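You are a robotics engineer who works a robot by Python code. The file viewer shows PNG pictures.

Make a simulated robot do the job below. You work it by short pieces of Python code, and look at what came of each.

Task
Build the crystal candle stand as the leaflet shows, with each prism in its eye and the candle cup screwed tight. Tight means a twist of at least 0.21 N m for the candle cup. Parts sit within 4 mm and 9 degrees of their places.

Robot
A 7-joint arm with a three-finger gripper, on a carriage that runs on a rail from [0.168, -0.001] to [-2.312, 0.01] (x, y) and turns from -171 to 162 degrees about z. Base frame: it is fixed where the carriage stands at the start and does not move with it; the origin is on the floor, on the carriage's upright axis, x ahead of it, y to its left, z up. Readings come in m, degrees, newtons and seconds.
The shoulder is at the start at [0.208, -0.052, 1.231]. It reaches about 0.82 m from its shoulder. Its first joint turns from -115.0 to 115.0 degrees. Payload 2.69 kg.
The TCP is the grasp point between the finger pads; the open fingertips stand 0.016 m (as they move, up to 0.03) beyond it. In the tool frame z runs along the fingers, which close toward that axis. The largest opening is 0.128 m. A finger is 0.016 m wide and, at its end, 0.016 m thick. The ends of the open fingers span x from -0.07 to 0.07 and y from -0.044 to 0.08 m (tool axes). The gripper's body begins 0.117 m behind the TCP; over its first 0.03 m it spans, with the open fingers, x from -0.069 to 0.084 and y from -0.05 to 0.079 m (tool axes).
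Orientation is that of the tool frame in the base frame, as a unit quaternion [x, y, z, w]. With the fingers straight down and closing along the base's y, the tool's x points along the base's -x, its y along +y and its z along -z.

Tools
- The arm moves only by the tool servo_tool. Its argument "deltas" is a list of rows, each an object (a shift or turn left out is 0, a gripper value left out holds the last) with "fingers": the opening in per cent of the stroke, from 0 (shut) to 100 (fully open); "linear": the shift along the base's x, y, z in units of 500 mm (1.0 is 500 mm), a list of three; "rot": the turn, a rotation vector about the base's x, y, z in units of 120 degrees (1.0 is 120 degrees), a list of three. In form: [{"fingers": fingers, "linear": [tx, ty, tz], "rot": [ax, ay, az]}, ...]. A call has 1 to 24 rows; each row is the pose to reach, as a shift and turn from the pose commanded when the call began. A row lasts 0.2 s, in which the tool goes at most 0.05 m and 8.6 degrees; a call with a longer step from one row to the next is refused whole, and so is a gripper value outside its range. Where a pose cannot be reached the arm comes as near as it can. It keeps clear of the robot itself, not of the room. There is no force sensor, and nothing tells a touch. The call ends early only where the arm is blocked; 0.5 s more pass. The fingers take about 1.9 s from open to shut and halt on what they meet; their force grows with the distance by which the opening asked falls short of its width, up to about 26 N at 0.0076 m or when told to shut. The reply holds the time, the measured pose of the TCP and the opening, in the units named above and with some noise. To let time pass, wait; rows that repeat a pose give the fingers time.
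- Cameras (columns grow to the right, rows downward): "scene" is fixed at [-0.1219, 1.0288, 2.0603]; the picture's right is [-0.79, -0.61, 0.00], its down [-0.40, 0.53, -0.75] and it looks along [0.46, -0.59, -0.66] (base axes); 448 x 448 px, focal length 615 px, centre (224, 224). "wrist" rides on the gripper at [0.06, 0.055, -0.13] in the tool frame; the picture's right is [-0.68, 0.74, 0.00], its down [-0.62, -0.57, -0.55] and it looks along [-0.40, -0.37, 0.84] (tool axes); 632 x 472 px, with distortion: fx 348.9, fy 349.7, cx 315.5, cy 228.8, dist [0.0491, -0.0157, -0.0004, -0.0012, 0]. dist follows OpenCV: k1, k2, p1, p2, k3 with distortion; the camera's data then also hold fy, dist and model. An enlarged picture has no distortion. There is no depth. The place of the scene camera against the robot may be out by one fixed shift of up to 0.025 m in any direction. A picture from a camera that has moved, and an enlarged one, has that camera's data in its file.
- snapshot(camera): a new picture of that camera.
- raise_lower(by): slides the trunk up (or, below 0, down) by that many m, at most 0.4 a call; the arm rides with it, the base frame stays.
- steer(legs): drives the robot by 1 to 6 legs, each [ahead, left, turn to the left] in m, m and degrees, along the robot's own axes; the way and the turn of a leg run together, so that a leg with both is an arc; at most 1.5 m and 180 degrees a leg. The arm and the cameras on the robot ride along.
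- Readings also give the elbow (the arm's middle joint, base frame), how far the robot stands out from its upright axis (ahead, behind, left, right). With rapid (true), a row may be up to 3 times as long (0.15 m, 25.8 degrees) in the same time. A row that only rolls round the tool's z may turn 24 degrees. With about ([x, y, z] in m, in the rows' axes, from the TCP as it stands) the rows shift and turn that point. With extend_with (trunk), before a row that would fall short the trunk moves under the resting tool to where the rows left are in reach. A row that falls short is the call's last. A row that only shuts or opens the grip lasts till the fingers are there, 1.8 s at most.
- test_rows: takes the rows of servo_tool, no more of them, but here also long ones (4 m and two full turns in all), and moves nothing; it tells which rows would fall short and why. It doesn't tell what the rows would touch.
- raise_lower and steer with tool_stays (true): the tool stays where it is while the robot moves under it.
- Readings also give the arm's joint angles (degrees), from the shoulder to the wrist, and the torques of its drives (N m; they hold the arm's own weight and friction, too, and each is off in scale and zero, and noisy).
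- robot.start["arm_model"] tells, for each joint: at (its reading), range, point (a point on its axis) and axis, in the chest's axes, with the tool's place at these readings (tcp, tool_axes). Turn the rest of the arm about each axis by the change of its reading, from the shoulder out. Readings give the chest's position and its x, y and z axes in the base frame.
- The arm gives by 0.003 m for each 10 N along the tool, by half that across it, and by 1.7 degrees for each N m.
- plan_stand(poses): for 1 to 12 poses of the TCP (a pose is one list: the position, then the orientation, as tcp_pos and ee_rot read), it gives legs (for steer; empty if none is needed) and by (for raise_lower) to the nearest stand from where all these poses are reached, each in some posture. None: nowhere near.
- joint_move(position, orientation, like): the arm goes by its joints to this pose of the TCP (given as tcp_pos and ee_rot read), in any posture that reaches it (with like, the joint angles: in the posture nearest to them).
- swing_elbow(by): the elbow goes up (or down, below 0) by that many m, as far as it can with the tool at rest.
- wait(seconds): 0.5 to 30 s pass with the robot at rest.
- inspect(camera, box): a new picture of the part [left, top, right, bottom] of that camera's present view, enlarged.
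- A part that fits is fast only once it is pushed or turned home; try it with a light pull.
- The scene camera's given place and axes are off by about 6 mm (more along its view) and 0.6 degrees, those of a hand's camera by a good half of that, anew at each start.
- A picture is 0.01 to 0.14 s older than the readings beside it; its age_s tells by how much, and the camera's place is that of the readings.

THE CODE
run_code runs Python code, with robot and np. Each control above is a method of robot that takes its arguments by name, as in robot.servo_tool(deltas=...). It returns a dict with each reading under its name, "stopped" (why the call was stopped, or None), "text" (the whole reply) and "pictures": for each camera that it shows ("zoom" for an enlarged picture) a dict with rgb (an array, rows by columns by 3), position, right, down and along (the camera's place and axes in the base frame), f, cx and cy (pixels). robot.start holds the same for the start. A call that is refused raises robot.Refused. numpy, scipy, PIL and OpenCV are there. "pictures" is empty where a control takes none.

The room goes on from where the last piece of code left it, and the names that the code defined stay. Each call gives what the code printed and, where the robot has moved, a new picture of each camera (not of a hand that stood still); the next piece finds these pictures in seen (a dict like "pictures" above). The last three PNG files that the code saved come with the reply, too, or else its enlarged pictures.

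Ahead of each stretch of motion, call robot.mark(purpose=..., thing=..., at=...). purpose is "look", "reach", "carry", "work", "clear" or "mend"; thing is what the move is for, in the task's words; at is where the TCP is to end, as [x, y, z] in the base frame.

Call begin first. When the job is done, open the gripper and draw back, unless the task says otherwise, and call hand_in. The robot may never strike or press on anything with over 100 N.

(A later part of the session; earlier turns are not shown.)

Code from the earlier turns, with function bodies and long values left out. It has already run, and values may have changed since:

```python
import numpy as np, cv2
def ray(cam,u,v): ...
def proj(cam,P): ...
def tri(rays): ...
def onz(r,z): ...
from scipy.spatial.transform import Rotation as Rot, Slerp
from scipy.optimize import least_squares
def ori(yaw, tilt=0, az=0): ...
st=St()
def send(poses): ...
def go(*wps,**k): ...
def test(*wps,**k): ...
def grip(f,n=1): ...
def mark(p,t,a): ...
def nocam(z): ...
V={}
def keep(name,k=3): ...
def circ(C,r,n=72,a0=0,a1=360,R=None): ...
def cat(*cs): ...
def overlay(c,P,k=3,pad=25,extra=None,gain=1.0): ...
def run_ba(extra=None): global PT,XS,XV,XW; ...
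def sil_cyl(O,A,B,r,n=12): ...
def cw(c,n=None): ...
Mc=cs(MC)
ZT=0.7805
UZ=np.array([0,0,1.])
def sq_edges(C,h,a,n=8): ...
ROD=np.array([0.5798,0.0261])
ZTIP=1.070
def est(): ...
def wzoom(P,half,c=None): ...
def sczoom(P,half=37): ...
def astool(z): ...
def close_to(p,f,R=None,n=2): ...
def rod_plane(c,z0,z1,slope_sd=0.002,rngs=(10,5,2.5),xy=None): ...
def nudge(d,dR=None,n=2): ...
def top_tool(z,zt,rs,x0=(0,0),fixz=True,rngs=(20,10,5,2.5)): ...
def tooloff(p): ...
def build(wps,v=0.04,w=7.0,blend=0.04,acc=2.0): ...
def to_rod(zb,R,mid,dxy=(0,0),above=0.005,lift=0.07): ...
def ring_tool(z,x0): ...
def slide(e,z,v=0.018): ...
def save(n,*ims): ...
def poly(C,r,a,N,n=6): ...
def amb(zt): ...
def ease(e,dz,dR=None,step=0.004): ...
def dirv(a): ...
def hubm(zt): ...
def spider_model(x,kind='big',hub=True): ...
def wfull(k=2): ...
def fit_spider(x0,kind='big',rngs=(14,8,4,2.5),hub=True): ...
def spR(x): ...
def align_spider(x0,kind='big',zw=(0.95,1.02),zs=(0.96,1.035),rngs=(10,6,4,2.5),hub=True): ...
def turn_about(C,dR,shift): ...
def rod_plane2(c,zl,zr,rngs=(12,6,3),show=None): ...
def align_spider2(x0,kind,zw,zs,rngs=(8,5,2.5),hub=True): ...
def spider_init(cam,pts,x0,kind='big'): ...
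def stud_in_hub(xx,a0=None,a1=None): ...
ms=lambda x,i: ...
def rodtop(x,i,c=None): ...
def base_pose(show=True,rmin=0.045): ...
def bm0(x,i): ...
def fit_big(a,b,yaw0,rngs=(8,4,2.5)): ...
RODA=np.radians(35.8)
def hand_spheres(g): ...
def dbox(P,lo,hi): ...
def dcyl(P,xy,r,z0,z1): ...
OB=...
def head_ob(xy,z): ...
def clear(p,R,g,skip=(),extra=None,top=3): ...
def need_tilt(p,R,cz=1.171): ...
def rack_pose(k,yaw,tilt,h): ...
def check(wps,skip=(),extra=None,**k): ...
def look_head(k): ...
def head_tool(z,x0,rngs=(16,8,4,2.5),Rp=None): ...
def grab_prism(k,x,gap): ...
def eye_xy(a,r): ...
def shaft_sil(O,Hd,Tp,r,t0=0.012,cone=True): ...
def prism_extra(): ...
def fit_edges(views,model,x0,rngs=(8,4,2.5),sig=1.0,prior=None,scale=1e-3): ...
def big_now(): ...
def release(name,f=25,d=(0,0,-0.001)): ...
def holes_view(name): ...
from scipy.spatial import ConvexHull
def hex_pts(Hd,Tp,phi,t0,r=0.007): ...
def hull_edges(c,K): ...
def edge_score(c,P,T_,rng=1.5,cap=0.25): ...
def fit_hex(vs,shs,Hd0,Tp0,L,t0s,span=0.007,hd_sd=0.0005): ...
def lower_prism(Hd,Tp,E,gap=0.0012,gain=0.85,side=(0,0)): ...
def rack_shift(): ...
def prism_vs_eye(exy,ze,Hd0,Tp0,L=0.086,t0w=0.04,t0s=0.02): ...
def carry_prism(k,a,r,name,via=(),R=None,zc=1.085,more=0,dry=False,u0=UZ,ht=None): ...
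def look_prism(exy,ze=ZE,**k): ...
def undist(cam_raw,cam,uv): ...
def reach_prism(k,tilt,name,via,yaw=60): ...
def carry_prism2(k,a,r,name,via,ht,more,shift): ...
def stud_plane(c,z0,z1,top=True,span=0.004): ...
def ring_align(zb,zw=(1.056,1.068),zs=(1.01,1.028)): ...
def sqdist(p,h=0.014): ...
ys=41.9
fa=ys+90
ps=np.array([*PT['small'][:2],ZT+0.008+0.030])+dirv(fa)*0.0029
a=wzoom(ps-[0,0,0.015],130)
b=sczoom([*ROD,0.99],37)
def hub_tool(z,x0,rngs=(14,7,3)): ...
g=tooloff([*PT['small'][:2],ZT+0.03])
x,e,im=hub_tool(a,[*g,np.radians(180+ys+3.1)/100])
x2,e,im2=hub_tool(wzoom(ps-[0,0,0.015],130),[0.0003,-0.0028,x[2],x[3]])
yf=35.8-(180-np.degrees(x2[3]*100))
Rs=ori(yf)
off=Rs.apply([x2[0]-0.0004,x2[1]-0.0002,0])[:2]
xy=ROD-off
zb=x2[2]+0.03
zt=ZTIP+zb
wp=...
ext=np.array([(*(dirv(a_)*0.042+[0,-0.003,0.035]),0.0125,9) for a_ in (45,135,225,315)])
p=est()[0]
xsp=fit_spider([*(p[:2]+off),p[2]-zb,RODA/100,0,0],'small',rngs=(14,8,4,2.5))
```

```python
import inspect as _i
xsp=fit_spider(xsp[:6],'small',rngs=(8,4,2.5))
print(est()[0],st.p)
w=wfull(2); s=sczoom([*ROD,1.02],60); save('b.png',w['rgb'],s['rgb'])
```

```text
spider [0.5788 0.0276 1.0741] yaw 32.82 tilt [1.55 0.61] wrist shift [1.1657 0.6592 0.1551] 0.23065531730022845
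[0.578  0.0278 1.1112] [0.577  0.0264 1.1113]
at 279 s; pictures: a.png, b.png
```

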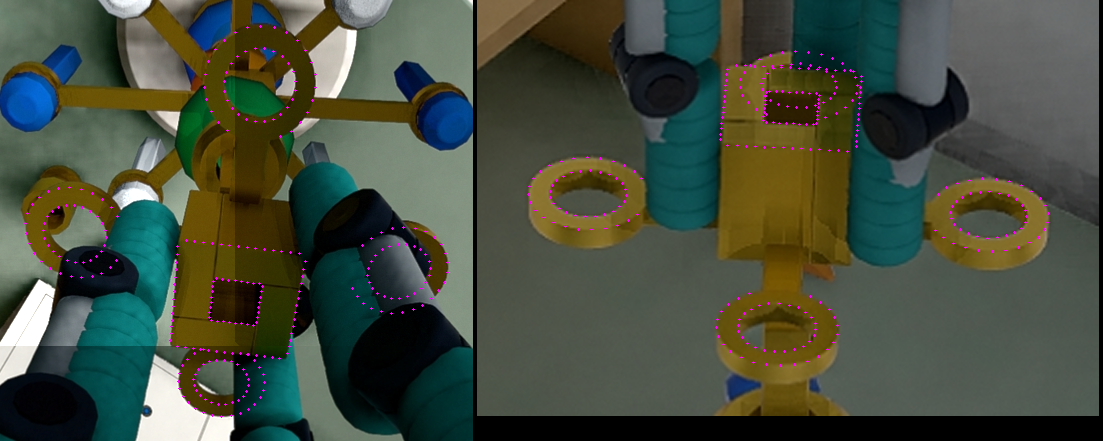

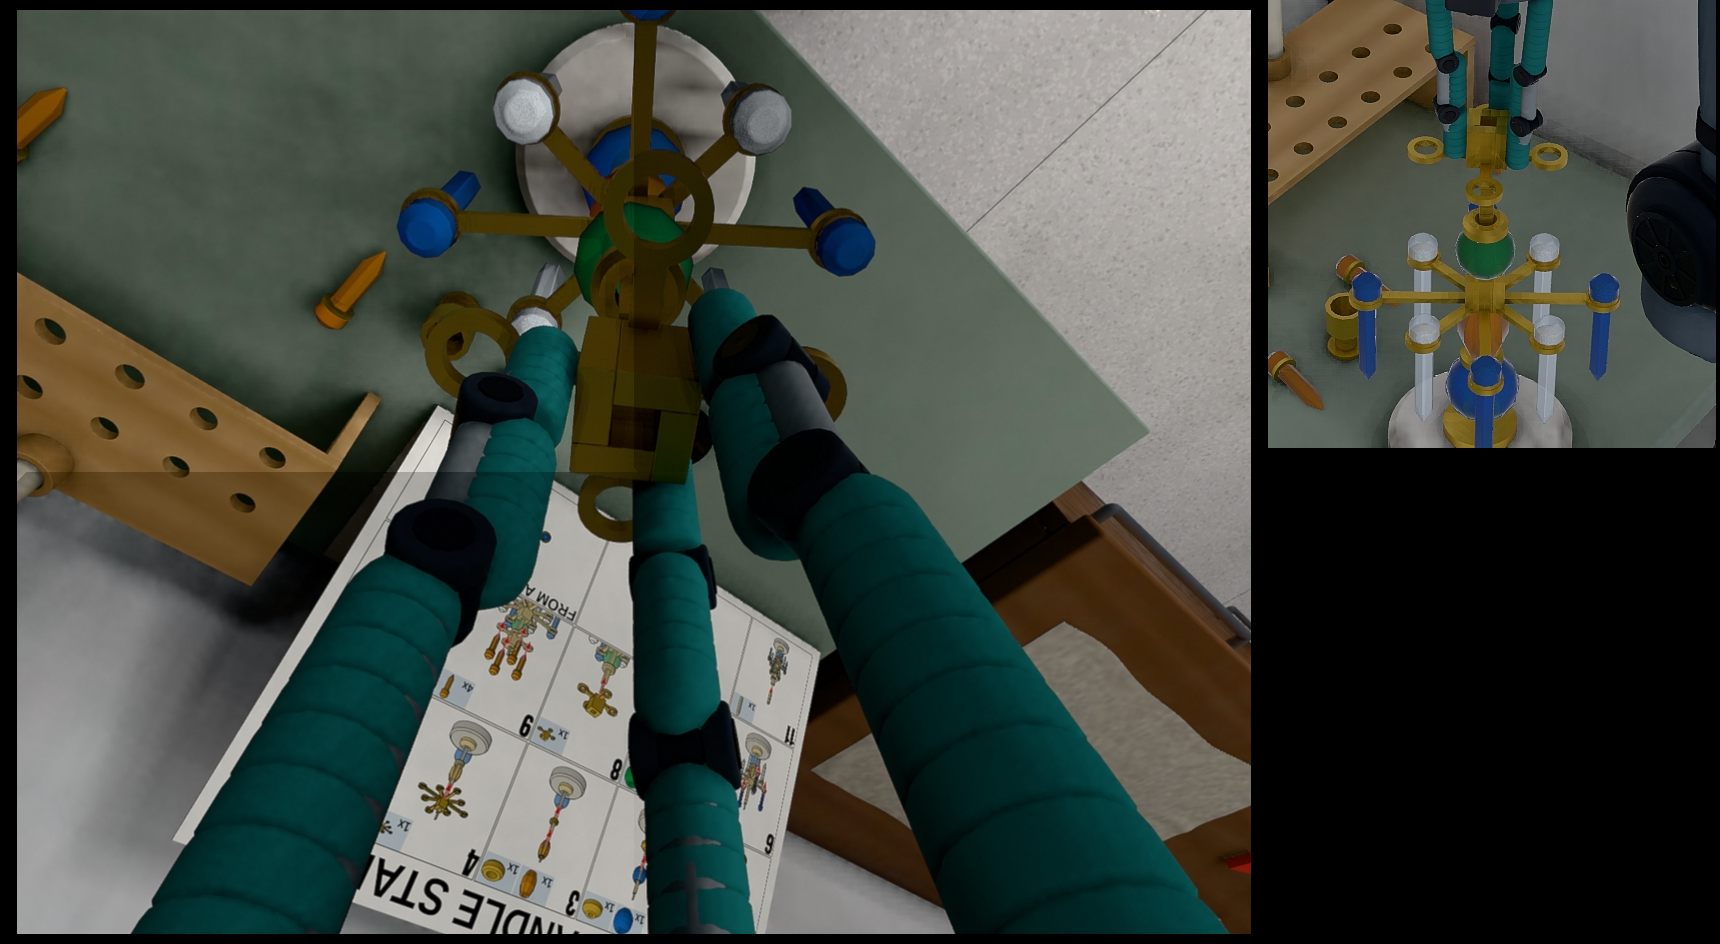

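```python
dR=Rot.from_euler('z',36.0,degrees=True)*spR(xsp).inv()
sh=np.array([0.0003,-0.0016,0])
p1,R1=turn_about(xsp[:3],dR,sh)
mark('carry','four-armed hub',p1+[0,0,1.0182-1.0741])
go((p1-[0,0,0.003],R1,None,0.003),(p1-[0,0,0.0225],R1,None,0.011),blend=0.002,acc=0.8,w=2.5)
x0=np.r_[xsp[:3]+sh-[0,0,0.0225],np.radians(36)/100,0,0]
xsp=fit_spider(x0,'small',rngs=(10,6,4,2.5))
aw,xh,Ph=stud_in_hub(xsp[:6]+np.r_[xsp[6:9],0,0,0])
save('b.png',overlay(aw,Ph,3,pad=90,gain=2.0))
```

```text
t 280.6 tcp [0.5766 0.0257 1.0885] err mm [-0.3 -0.  -0.2] rot err [-0.06 -0.12  0.02] grip 0.0345 stopped None
   q [-33.9, 48.6, -5.4, 127.1, -20.0, 67.0, -116.6] tau [-0.46, 0.46, -5.94, -5.45, -0.07, -0.09, -0.01] chest [0.164, -0.0009, 1.171]
spider [0.5788 0.0242 1.0499] yaw 35.99 tilt [-0.08  0.03] wrist shift [ 0.2048  0.2274 -0.0461] 0.2173070968483628
at 281 s; pictures: scene, wrist, a.png, b.png
```

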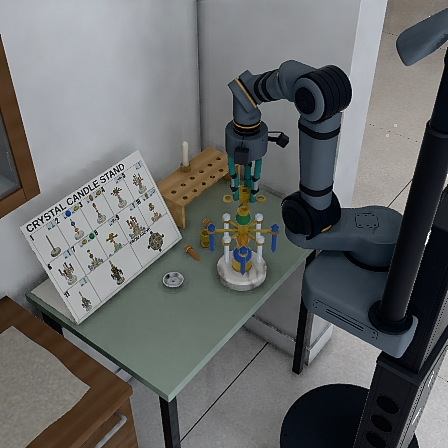

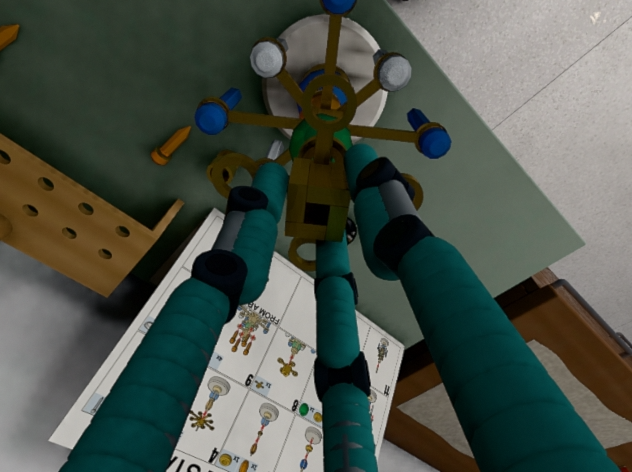

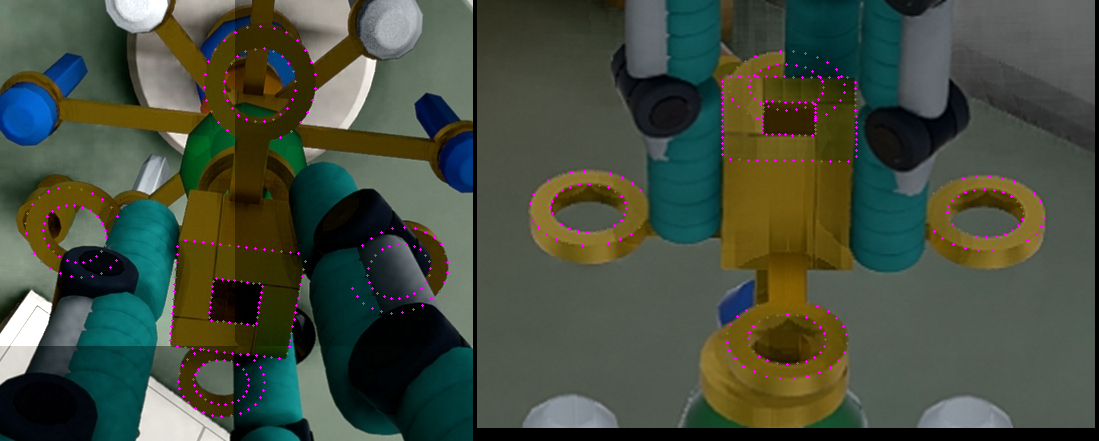

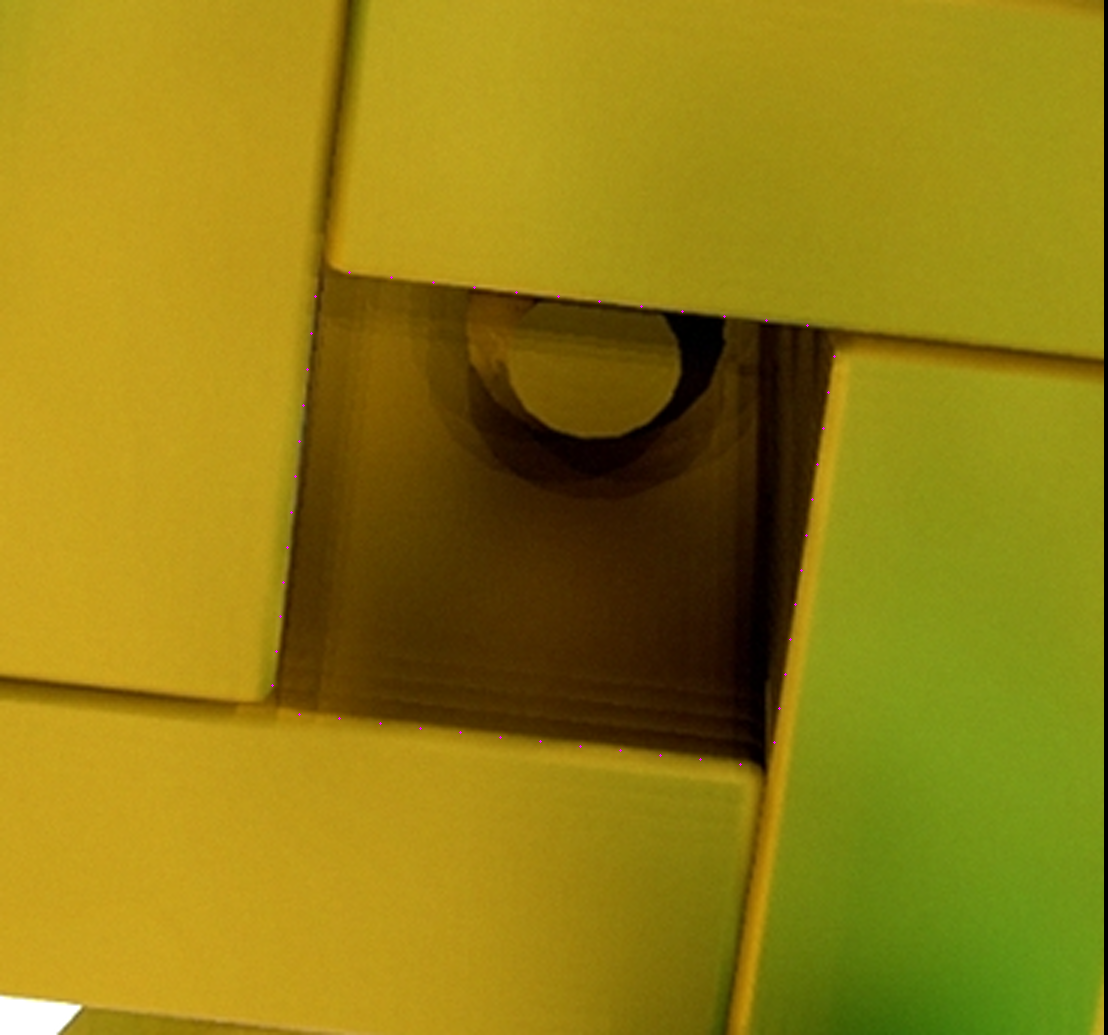

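```python
xx=xsp[:6]+np.r_[xsp[6:9],0,0,0]
Hc=xx[:3]+np.r_[xh,0]
uv=proj(aw,Ph); x0_,y0_=np.maximum(np.floor(uv.min(0)-90).astype(int),0)
c0=onz(ray(aw,x0_+597/3,y0_+355/3),ZTIP)
a_=np.degrees(np.arctan2(*(aw['position']-c0)[1::-1]))+180
xs_,e_=fit_edges([aw],lambda x,i: circ([x[0],x[1],ZTIP],x[2],30,a_-110,a_+110),[c0[0],c0[1],0.002],rngs=(5,3,2))
print('stud',xs_,e_,'hub',Hc,'hub-stud mm',(Hc[:2]-xs_[:2])*1000)
d=(aw['position']-c0)[:2]; d/=np.linalg.norm(d); lat=np.array([-d[1],d[0]]); print('wrist lateral',lat,(Hc[:2]-xs_[:2])@lat*1000,'along',d,(Hc[:2]-xs_[:2])@d*1000)
b=sczoom([*ROD,1.03],37)
# ring below in the scene picture
def rmod(x,i):
    C=np.array([x[0],x[1],0]); return cat(sil_cyl(b['position'],C+UZ*0.975,C+UZ*0.9751,0.001,2))
save('b.png',overlay(aw,circ([xs_[0],xs_[1],ZTIP],xs_[2],30)[0],3,pad=90,gain=2.0),cv2.resize(b['rgb'],None,fx=2,fy=2,interpolation=cv2.INTER_CUBIC))
```

```text
stud [0.5797 0.0261 0.002 ] 0.08536680880153505 hub [0.5791 0.0245 1.0499] hub-stud mm [-0.634  -1.5913]
wrist lateral [ 0.6452 -0.764 ] 0.8068174633884025 along [-0.764  -0.6452] 1.511054920766699
at 281 s; pictures: b.png
```

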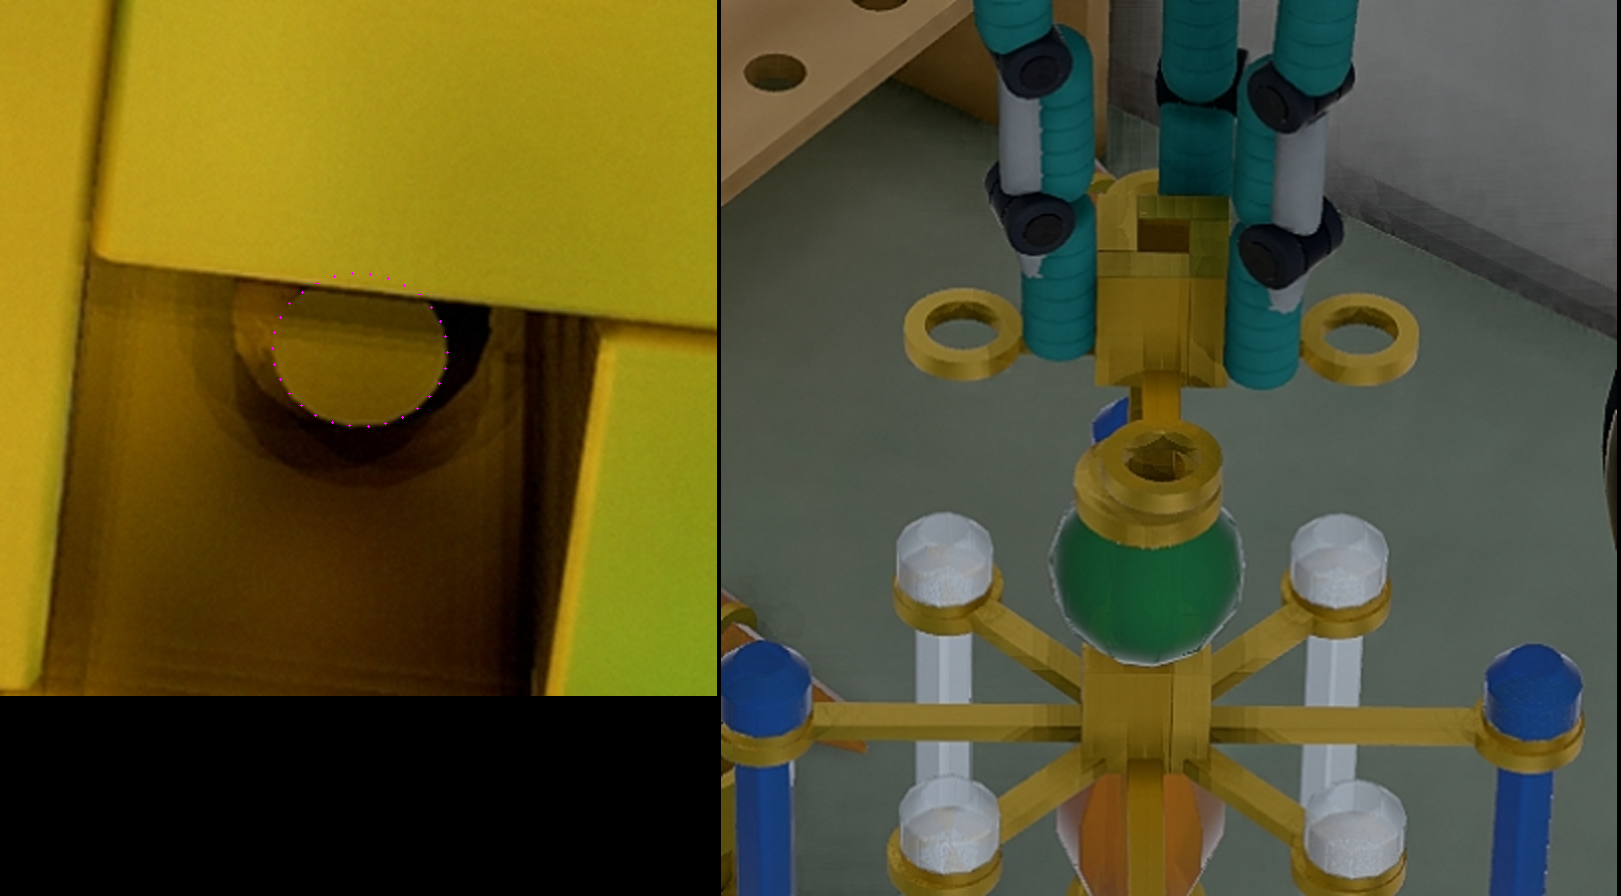

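```python
def hub_vs_stud(x0):
    x=fit_spider(x0,'small',rngs=(8,4,2.5))
    xx=x[:6]+np.r_[x[6:9],0,0,0]
    aw,xh,Ph=stud_in_hub(xx); Hc=xx[:3]+np.r_[xh,0]
    a_=np.degrees(np.arctan2(*(aw['position'][:2]-ROD)[::-1]))+180
    m=lambda x,i: circ([x[0],x[1],ZTIP],0.002,30,a_-100,a_+100)
    _,dx,dy=max((edge_score(aw,*m(ROD+[dx,dy],0),2.0,0.3),dx,dy) for dx in np.arange(-0.002,0.002,0.0001) for dy in np.arange(-0.002,0.002,0.0001))
    s,e_=fit_edges([aw],m,ROD+[dx,dy],rngs=(3,2))
    e=Hc[:2]-s; print('hub-stud mm wrist',e*1000,'scene',(x[:2]-[0.5794,0.0259])*1000,e_)
    save('b.png',overlay(aw,np.vstack([Ph,m(s,0)[0]]),2,pad=60,gain=2.0))
    return x,e
e=np.array([-0.00063,-0.0016])
send([(st.p+np.r_[-e*0.8,-0.0005],st.R,st.f)])
xsp,e=hub_vs_stud(np.r_[xsp[:2]-e*0.8,xsp[2]-0.0005,xsp[3:6]])
```

```text
t 281.2 tcp [0.5783 0.0275 1.0882] err mm [ 0.9  0.5 -0. ] rot err [-0.15 -0.2   0.19] grip 0.0345 stopped None
   q [-34.1, 48.5, -5.3, 127.0, -20.0, 67.0, -116.3] tau [-0.39, 0.12, -6.15, -5.78, -0.12, 0.0, 0.0] chest [0.1639, -0.0008, 1.171]
spider [0.5785 0.0271 1.051 ] yaw 36.01 tilt [-0.03 -0.02] wrist shift [0.3157 0.278  0.2209] 0.220287758473942
hub-stud mm wrist [-0.5819 -0.2442] scene [-0.9083  1.2254] 0.09055768168262704
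at 281 s; pictures: scene, wrist, a.png, b.png
```

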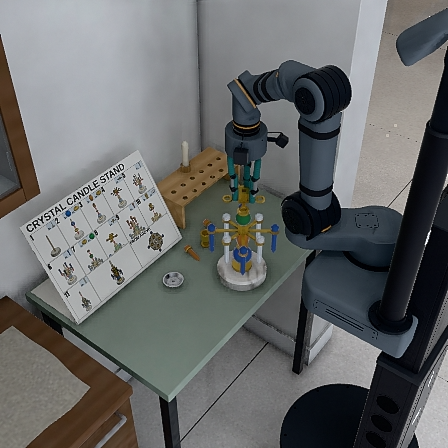

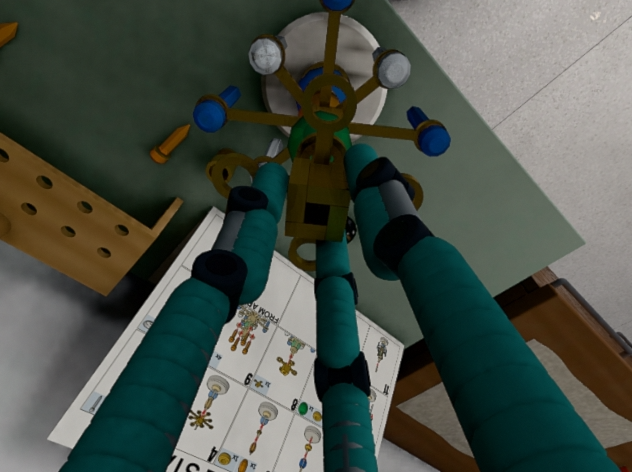

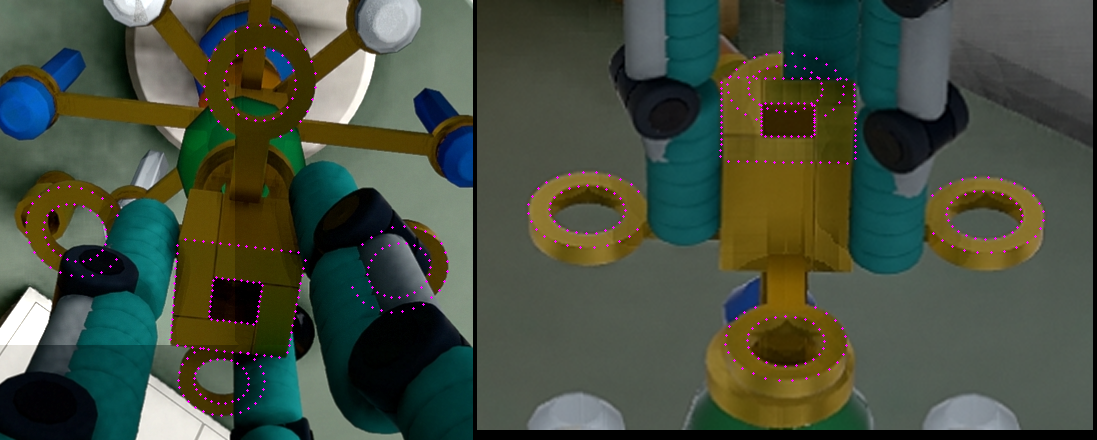

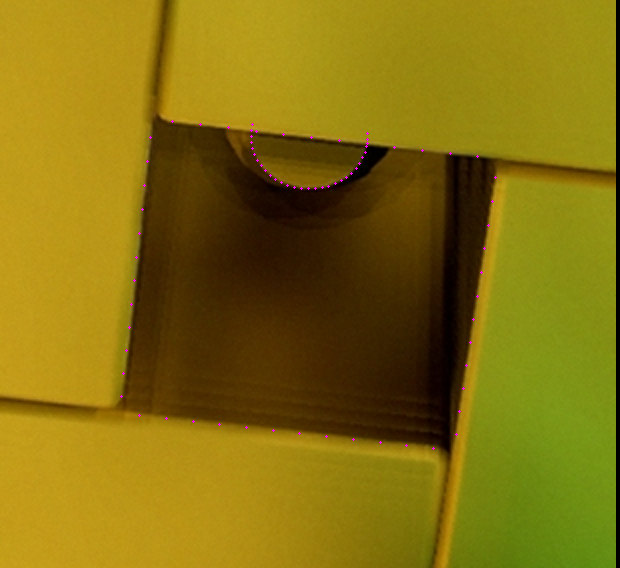

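```python
ease(np.array([0.0,0.0]),0.009,step=0.003)
x1=fit_spider(np.r_[xsp[:2],xsp[2]-0.009,xsp[3:6]],'small',rngs=(8,4,2.5)); pe=est()[0]; print('hub bottom below tcp',pe[2]-x1[2])
if abs(pe[2]-x1[2]-0.0373)<0.0018 and np.hypot(*np.degrees(x1[4:6]*100))<1.5:
    dz=(pe[2]-0.0373)-1.0182-0.0005
    go((st.p-[0,0,dz-0.005],None,None,0.009),(st.p-[0,0,dz],None,None,0.004),blend=0.002,acc=0.8)
    xsp=fit_spider(np.r_[x1[:2],x1[2]-dz,x1[3:6]],'small',rngs=(8,4,2.5)); print(est()[0][2]-xsp[2])
    save('b.png',cv2.resize(sczoom([*ROD,1.02],37)['rgb'],None,fx=2,fy=2,interpolation=cv2.INTER_CUBIC))
```

```text
t 282.3 tcp [0.5779 0.0276 1.0796] err mm [0.5 0.6 0.4] rot err [-0.31 -0.19  0.02] grip 0.0345 stopped None
   q [-34.4, 48.7, -4.6, 128.6, -19.2, 63.9, -115.0] tau [-0.79, 0.06, -5.78, -5.04, 0.3, 0.52, 0.0] chest [0.1641, -0.0011, 1.171]
spider [0.5793 0.0267 1.0416] yaw 36.11 tilt [-0.16 -0.15] wrist shift [-0.2444 -0.032   0.0337] 0.22985022114976728
hub bottom below tcp 0.03748905438330752
t 283.6 tcp [0.5771 0.0266 1.0556] err mm [-0.3 -0.4 -0.5] rot err [ 0.01 -0.2   0.19] grip 0.0345 stopped None
   q [-37.3, 53.2, -0.9, 130.9, -16.9, 56.9, -114.3] tau [0.21, 0.07, -5.73, -4.77, -0.01, 0.34, -0.07] chest [0.1637, -0.0011, 1.1709]
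spider [0.5788 0.0262 1.0186] yaw 36.06 tilt [0.07 0.  ] wrist shift [1.2981 0.4337 0.4121] 0.26367222029561366
0.03708295606840495
at 284 s; pictures: scene, wrist, a.png, b.png
```

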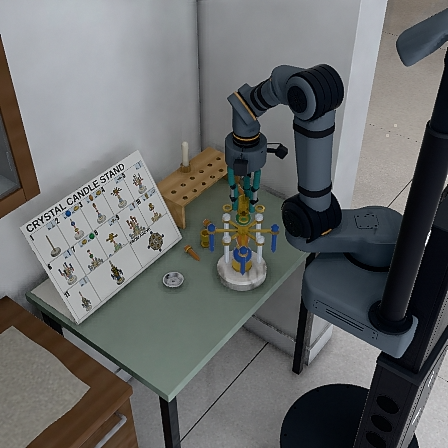

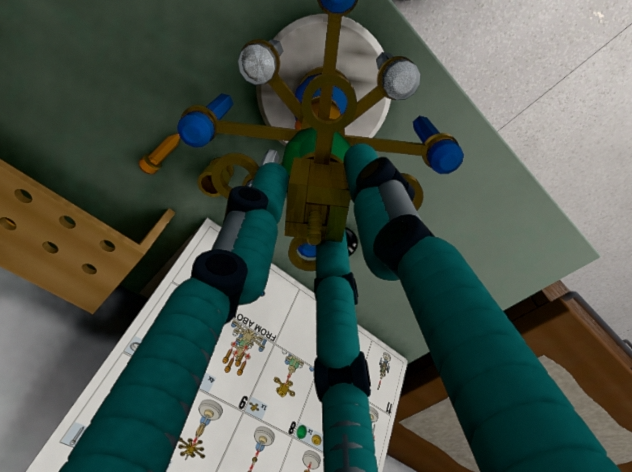

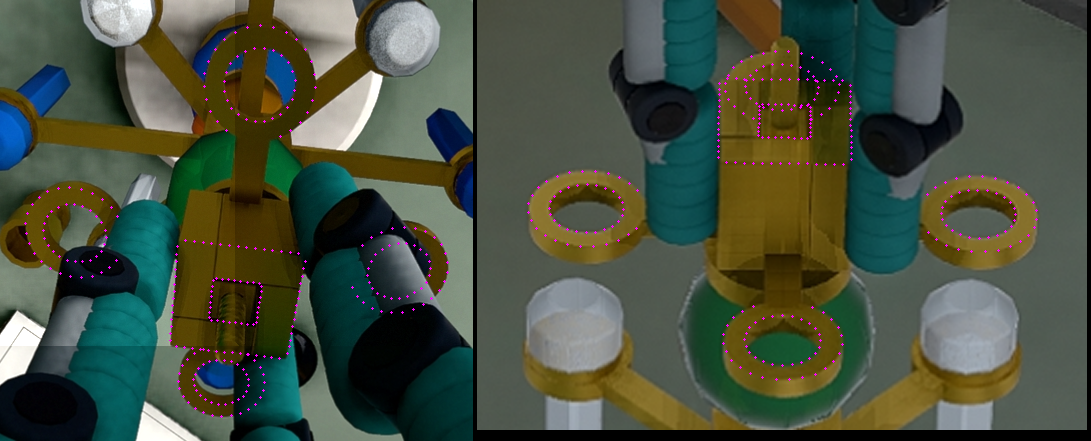

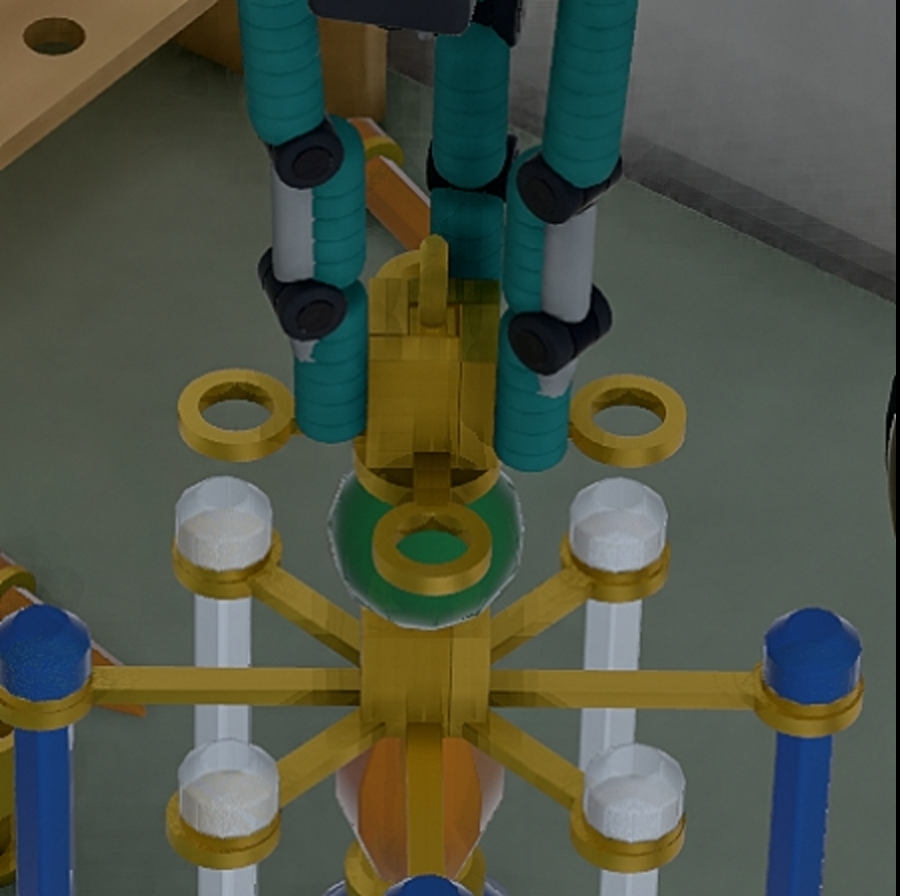

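```python
release('four-armed hub',40,(0,0,0))
c=keep('s7')
ims=[]
for P in ([0.74,0.05,0.79],[0.77,-0.078,0.79],[0.795,-0.272,0.79]):
    row=[]
    for n in ['Mc']+[k for k in V.keys()]:
        cam=Mc if n=='Mc' else (cw(n) if 'tcp' in V[n] else None)
        if cam is None: continue
        if (np.array(P)-cam['position'])@np.array(cam['along'])<0.05: continue
        u,v=proj(cam,P)[0]; h,w=cam['rgb'].shape[:2]
        if 60<u<w-60 and 60<v<h-60: row.append((n,int(u),int(v),round(cam['f']/np.linalg.norm(np.array(P)-cam['position'])/1000,2)))
    print(P,row)
print(list(V.keys()),list(XV.keys()))
```

```text
t 284.4 tcp [0.5771 0.0267 1.0555] err mm [-0.3 -0.3 -0.6] rot err [ 0.01 -0.2   0.19] grip 0.0513 stopped None
   q [-37.3, 53.2, -0.9, 131.0, -16.9, 56.9, -114.4] tau [-0.09, 0.21, -5.79, -4.95, -0.09, -0.01, -0.03] chest [0.1638, -0.0009, 1.1708]
s7 cam in tool [ 0.0585  0.0543 -0.1302] 7.2 s
[0.74, 0.05, 0.79] [('Mc', 1107, 732, np.float64(2.05)), ('s1', 970, 727, np.float64(1.41)), ('s2', 1024, 516, np.float64(1.59)), ('s3', 1033, 574, np.float64(1.78)), ('s5', 747, 516, np.float64(2.03)), ('s7', 757, 601, np.float64(2.28))]
[0.77, -0.078, 0.79] [('Mc', 1221, 568, np.float64(1.96)), ('s0', 1716, 428, np.float64(1.59)), ('s1', 784, 728, np.float64(1.4)), ('s2', 812, 516, np.float64(1.58)), ('s3', 797, 573, np.float64(1.76)), ('s5', 483, 359, np.float64(2.0)), ('s6', 358, 374, np.float64(2.51)), ('s7', 456, 455, np.float64(2.22))]
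[0.795, -0.272, 0.79] [('Mc', 1405, 360, np.float64(1.83)), ('s0', 1392, 679, np.float64(1.6)), ('s1', 503, 706, np.float64(1.32)), ('s2', 492, 486, np.float64(1.48)), ('s3', 439, 541, np.float64(1.63)), ('s6', 701, 762, np.float64(2.22))]
['s0', 's1', 's2', 's3', 's4', 's4s', 'M', 's5', 'h1', 's6', 'z6', 's7'] ['s0', 's1', 's2', 's3', 's4', 's6']
at 284 s; pictures: scene, wrist, 771_zoom.png, 772_zoom.png, 773_zoom.png
```

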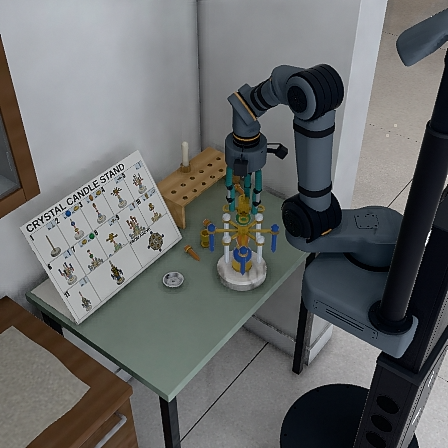

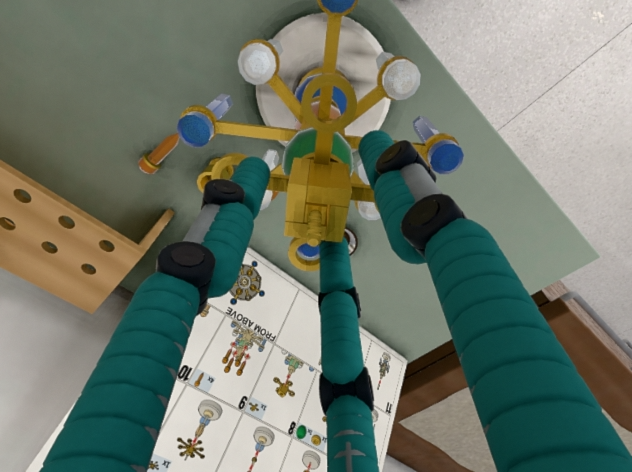

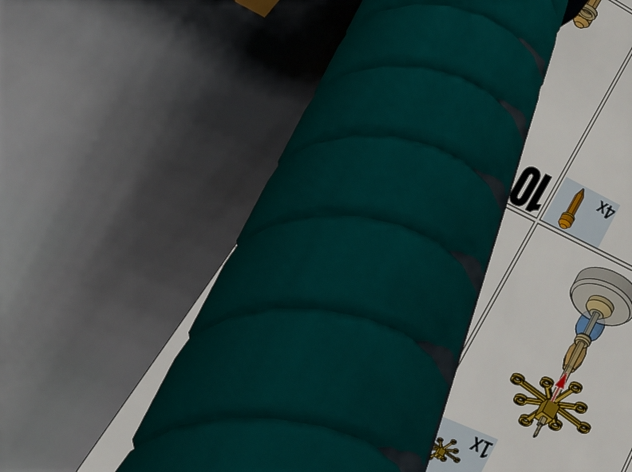

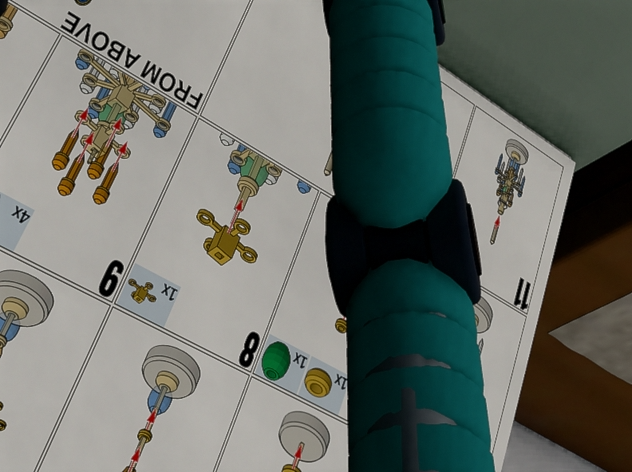

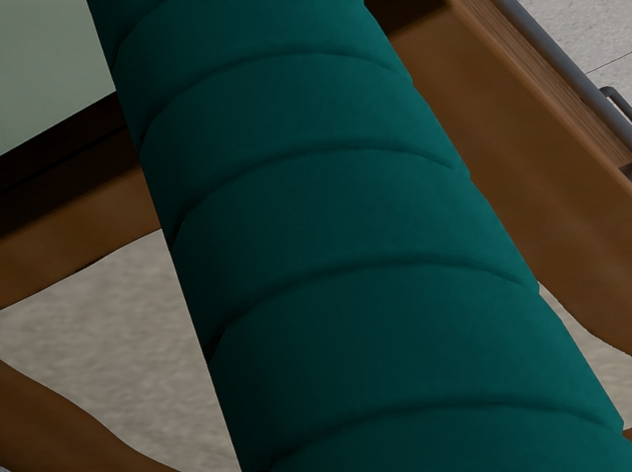

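```python
def cut(cam,P,half=0.055,out=380,gain=1.3):
    s=cam['f']/np.linalg.norm(np.array(P)-cam['position']); u,v=proj(cam,P)[0]; h=int(half*s)
    k=out/(2*h); M_=np.array([[k,0,-(u-h)*k],[0,k,-(v-h)*k]]); 
    return cv2.warpAffine(np.clip(cam['rgb']*gain,0,255).astype(np.uint8),M_,(out,out),flags=cv2.INTER_CUBIC),M_
AMB0={'A1':[0.74,0.05,0.79],'A2':[0.77,-0.078,0.79],'A3':[0.795,-0.272,0.79]}
rows_=[]
for n,vs_ in (('A1',['Mc','s1','s2','s3','s5']),('A2',['Mc','s2','s3','s6','s7']),('A3',['Mc','s0','s2','s3','s6'])):
    rows_.append(np.hstack([cut(Mc if v_=='Mc' else cw(v_),AMB0[n])[0] for v_ in vs_]))
save('a.png',np.vstack(rows_))
xs_seat=fit_edges([sczoom([*ROD,1.02],37)],lambda x,i: spider_model([x[0],x[1],x[2],x[3],0,0],'small'),[0.5794,0.0259,1.0182,np.radians(36)/100],rngs=(5,3,2),prior=lambda x:(x[:2]-[0.5794,0.0259])/0.0005); print(xs_seat[0][:3],np.degrees(xs_seat[0][3]*100),xs_seat[1])
```

```text
[0.579  0.0257 1.0177] 36.031736362670046 0.1851531690506784
at 284 s; pictures: a.png
```

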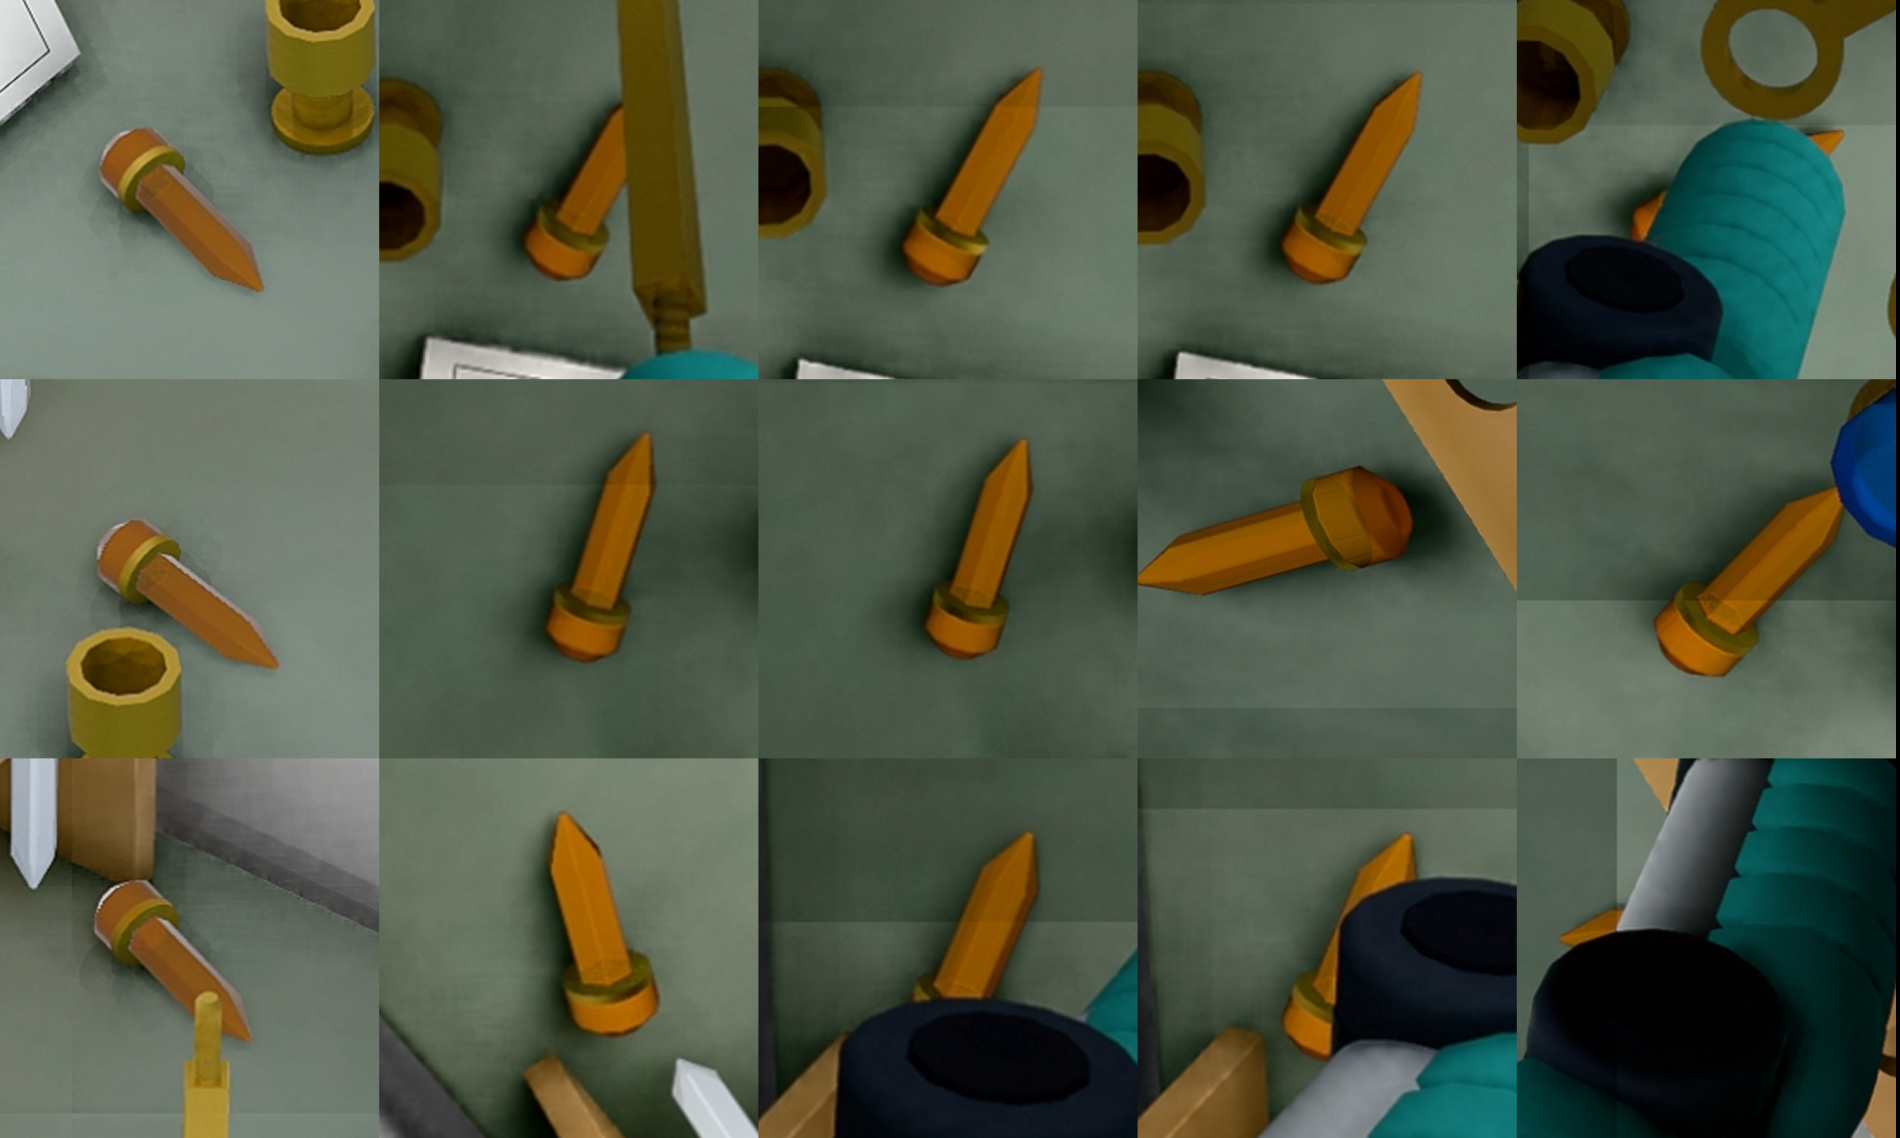

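```python
from matplotlib.path import Path as _P
def frame_of(ax):
    ref=UZ if abs(ax[2])<0.7 else np.array([1.,0,0]); e1=ref-ax*(ax@ref); e1/=np.linalg.norm(e1); return e1,np.cross(e1,ax)
GEO=dict(L=0.055,rt=0.0055,ht=0.0164,hc=0.012,rh=0.0109,cone=0.0135,r=0.007)
def amber_pts(Hd,ax,phi,G=GEO):
    e1,e2=frame_of(ax); t=np.arange(24)*np.pi/12; rr=np.outer(np.cos(t),e1)+np.outer(np.sin(t),e2)
    head=np.vstack([Hd+rr*0.011,Hd-ax*G['hc']+rr*G['rh'],Hd-ax*G['ht']+rr*G['rt']])
    t=phi+np.arange(6)*np.pi/3; hx=(np.outer(np.cos(t),e1)+np.outer(np.sin(t),e2))*G['r']; Tp=Hd+ax*G['L']
    return head,np.vstack([Hd+hx,Tp-ax*G['cone']+hx,Tp+hx*0.08])
def amber_sel(c,Hd,ax,phi,G=GEO,mask=None,step=0.0015):
    parts=amber_pts(Hd,ax,phi,G); hs=[ConvexHull(proj(c,K)).vertices for K in parts]; out=[]
    for a in (0,1):
        K=parts[a]; other=_P(proj(c,parts[1-a][hs[1-a]]))
        for i,j in zip(hs[a],np.roll(hs[a],-1)):
            ln=np.linalg.norm(K[i]-K[j]); n=max(1,int(round(ln/step)))
            if a==1 and i>=12 and j>=12: continue
            for t in (np.arange(n)+0.5)/n:
                P=K[i]*(1-t)+K[j]*t; uv=proj(c,P)[0]
                if other.contains_point(uv,radius=3) or other.contains_point(uv,radius=-3): continue
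                if mask is not None and not mask(c,P,uv): continue
                out.append((a,i,j,t))
    return np.array(out)
def amber_mod(sel,Hd,ax,phi,G=GEO):
    K=np.vstack(amber_pts(Hd,ax,phi,G)); o=sel[:,0].astype(int)*72; A=K[o+sel[:,1].astype(int)]; B=K[o+sel[:,2].astype(int)]; t=sel[:,3:4]
    d=B-A; return A+d*t,d/np.linalg.norm(d,axis=1)[:,None]
def axv(az,pitch): return np.array([np.cos(az)*np.cos(pitch),np.sin(az)*np.cos(pitch),np.sin(pitch)])
def tipclick(n,views,pix):
    rs=[]
    for v_,(px,py) in zip(views,pix):
        cam=Mc if v_=='Mc' else cw(v_); _,M_=cut(cam,AMB0[n]); k=M_[0,0]
        rs.append(ray(cam,(px-M_[0,2])/k,(py-M_[1,2])/k))
    return tri(rs)
print(tipclick('A1',['Mc','s2','s3'],[(262,290),(1039-758,68),(1418-1138,72)]))
print(tipclick('A2',['Mc','s2','s3','s6'],[(277,667-379),(647-379,433-379),(1023-758,440-379),(0,580-379)]))
print(tipclick('A3',['Mc','s0','s2','s3'],[(250,1040-758),(563-379,812-758),(1031-758,832-758),(1408-1138,833-758)]))
```

```text
Traceback (most recent call last):
  File "code114", line 1, in <module>
    from matplotlib.path import Path as _P
ModuleNotFoundError: No module named 'matplotlib'
at 284 s; pictures: none, as the robot has not moved
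```

```python
def frame_of(ax):
    ref=UZ if abs(ax[2])<0.7 else np.array([1.,0,0]); e1=ref-ax*(ax@ref); e1/=np.linalg.norm(e1); return e1,np.cross(e1,ax)
GEO=dict(L=0.055,rt=0.0055,ht=0.0164,hc=0.012,rh=0.0109,cone=0.0135,r=0.007)
def amber_pts(Hd,ax,phi,G=GEO):
    e1,e2=frame_of(ax); t=np.arange(24)*np.pi/12; rr=np.outer(np.cos(t),e1)+np.outer(np.sin(t),e2)
    head=np.vstack([Hd+rr*0.011,Hd-ax*G['hc']+rr*G['rh'],Hd-ax*G['ht']+rr*G['rt']])
    t=phi+np.arange(6)*np.pi/3; hx=(np.outer(np.cos(t),e1)+np.outer(np.sin(t),e2))*G['r']; Tp=Hd+ax*G['L']
    return head,np.vstack([Hd+hx,Tp-ax*G['cone']+hx,Tp+hx*0.08])
def amber_sel(c,Hd,ax,phi,G=GEO,mask=None,step=0.0015):
    parts=amber_pts(Hd,ax,phi,G); hs=[ConvexHull(proj(c,K)).vertices for K in parts]; out=[]
    for a in (0,1):
        K=parts[a]; other=proj(c,parts[1-a][hs[1-a]]).astype(np.float32)
        for i,j in zip(hs[a],np.roll(hs[a],-1)):
            ln=np.linalg.norm(K[i]-K[j]); n=max(1,int(round(ln/step)))
            if a==1 and i>=12 and j>=12: continue
            for t in (np.arange(n)+0.5)/n:
                P=K[i]*(1-t)+K[j]*t; uv=proj(c,P)[0]
                if cv2.pointPolygonTest(other,(float(uv[0]),float(uv[1])),True)>-2: continue
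                if mask is not None and not mask(c,P,uv): continue
                out.append((a,i,j,t))
    return np.array(out)
def amber_mod(sel,Hd,ax,phi,G=GEO):
    K=np.vstack(amber_pts(Hd,ax,phi,G)); o=sel[:,0].astype(int)*72; A=K[o+sel[:,1].astype(int)]; B=K[o+sel[:,2].astype(int)]; t=sel[:,3:4]
    d=B-A; return A+d*t,d/np.linalg.norm(d,axis=1)[:,None]
def axv(az,pitch): return np.array([np.cos(az)*np.cos(pitch),np.sin(az)*np.cos(pitch),np.sin(pitch)])
def tipclick(n,views,pix):
    rs=[]
    for v_,(px,py) in zip(views,pix):
        cam=Mc if v_=='Mc' else cw(v_); _,M_=cut(cam,AMB0[n]); k=M_[0,0]
        rs.append(ray(cam,(px-M_[0,2])/k,(py-M_[1,2])/k))
    return tri(rs)
T1=tipclick('A1',['Mc','s2','s3'],[(262,290),(1039-758,68),(1418-1138,72)]);print(T1)
T2_=tipclick('A2',['Mc','s2','s3','s6'],[(277,667-379),(647-379,433-379),(1023-758,440-379),(0,580-379)]);print(T2_)
T3=tipclick('A3',['Mc','s0','s2','s3'],[(250,1040-758),(563-379,812-758),(1031-758,832-758),(1408-1138,833-758)]);print(T3)
H1=tipclick('A1',['Mc','s2','s3'],[(153,180),(953-758,230),(1332-1138,228)]);print(H1)
H2_=tipclick('A2',['Mc','s2','s3','s6'],[(150,570-379),(593-379,605-379),(971-758,603-379),(1325-1138,528-379)]);print(H2_)
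H3=tipclick('A3',['Mc','s0'],[(146,933-758),(606-379,975-758)]);print(H3)
```

```text
(array([0.701 , 0.0655, 0.7855]), [1.8738242176004008e-05, 0.0002631563613569134, 0.00025803722725148014])
(array([ 0.7278, -0.0638,  0.7854]), [0.0002541241597051374, 0.00036109749665358545, 0.0003218468478343282, 0.0002637244554349352])
(array([ 0.7598, -0.2526,  0.7862]), [0.0001338045674013734, 0.00013051308931976745, 0.00014480001681620408, 0.00026403351004105756])
(array([0.7507, 0.0542, 0.7913]), [0.00046560856142238255, 0.0003791122321783555, 0.00015479748153498127])
(array([ 0.7772, -0.0693,  0.7931]), [0.001003121024683243, 0.0006144556236093106, 0.0005829340082428236, 0.0007575000631641078])
(array([ 0.8084, -0.269 ,  0.791 ]), [1.77391475315703e-05, 1.7739147531727927e-05])
at 284 s; pictures: none, as the robot has not moved
```

```python
def subcam(cam,P,half=0.06):
    s=cam['f']/np.linalg.norm(np.array(P)-cam['position']); u,v=proj(cam,P)[0]; h=int(half*s); x0=max(0,int(u)-h); y0=max(0,int(v)-h)
    d=nocam(cam); d={k:v for k,v in d.items() if k in('position','right','down','along','f','cx','cy')}; d['cx']-=x0; d['cy']-=y0; d['rgb']=np.ascontiguousarray(cam['rgb'][y0:int(v)+h,x0:int(u)+h]); return d
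AM_={}
ims=[]
for n,vn,Tt,Hh in (('A1',['Mc','s2','s3'],T1[0],H1[0]),('A2',['Mc','s2','s3','s6'],T2_[0],H2_[0]),('A3',['Mc','s0'],T3[0],H3[0])):
    vs_=[subcam(Mc if v_=='Mc' else cw(v_),(Tt+Hh)/2) for v_ in vn]
    d=Tt-Hh; az=np.arctan2(d[1],d[0]); best=None
    for ph in (0,np.pi/6):
        x=np.r_[Hh[:2],0.7915,az/20,-0.11/20,ph/100,0.052,0.0164,0.0055,0.012,0.0135]
        un=lambda x:(x[:3],axv(x[3]*20,x[4]*20),x[5]*100,dict(GEO,L=x[6],ht=x[7],rt=x[8],hc=x[9],cone=x[10]))
        for rng in (6,4,2.5,2):
            sel=[amber_sel(c,*un(x)) for c in vs_]
            x,e=fit_edges(vs_,lambda x,i: amber_mod(sel[i],*un(x)),x,rngs=(rng,),prior=lambda x:(x[7:]-[0.0164,0.0055,0.012,0.0135])/0.002)
        if best is None or e<best[1]: best=(x,e,sel)
    x,e,sel=best; AM_[n]=x; print(n,x[:3],'az,pitch,phi',np.degrees(x[3:6]*[20,20,100]).round(1),'L,ht,rt,hc,cone',(x[6:]*1000).round(1),e)
    ims.append([cv2.resize(overlay(c,amber_mod(sel[i],*un(x))[0],3,pad=10,gain=1.3),(450,450)) for i,c in enumerate(vs_)])
save('a.png',np.vstack([np.hstack(r+[np.zeros_like(r[0])]*(4-len(r))) for r in ims]))
```

```text
A1 [0.7497 0.0545 0.7913] az,pitch,phi [166.9  -6.1  13.4] L,ht,rt,hc,cone [50.8 16.9  5.5 10.9 15.2] 0.2145591592678532
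A2 [ 0.7773 -0.0697  0.7905] az,pitch,phi [173.2  -5.4  16.9] L,ht,rt,hc,cone [50.8 16.9  5.7 11.6 14.6] 0.2256983617303082
A3 [ 0.8078 -0.2686  0.7909] az,pitch,phi [161.3  -7.1  17.4] L,ht,rt,hc,cone [50.  16.6  6.2 11.5 14.9] 0.28532504203289355
at 284 s; pictures: a.png
```

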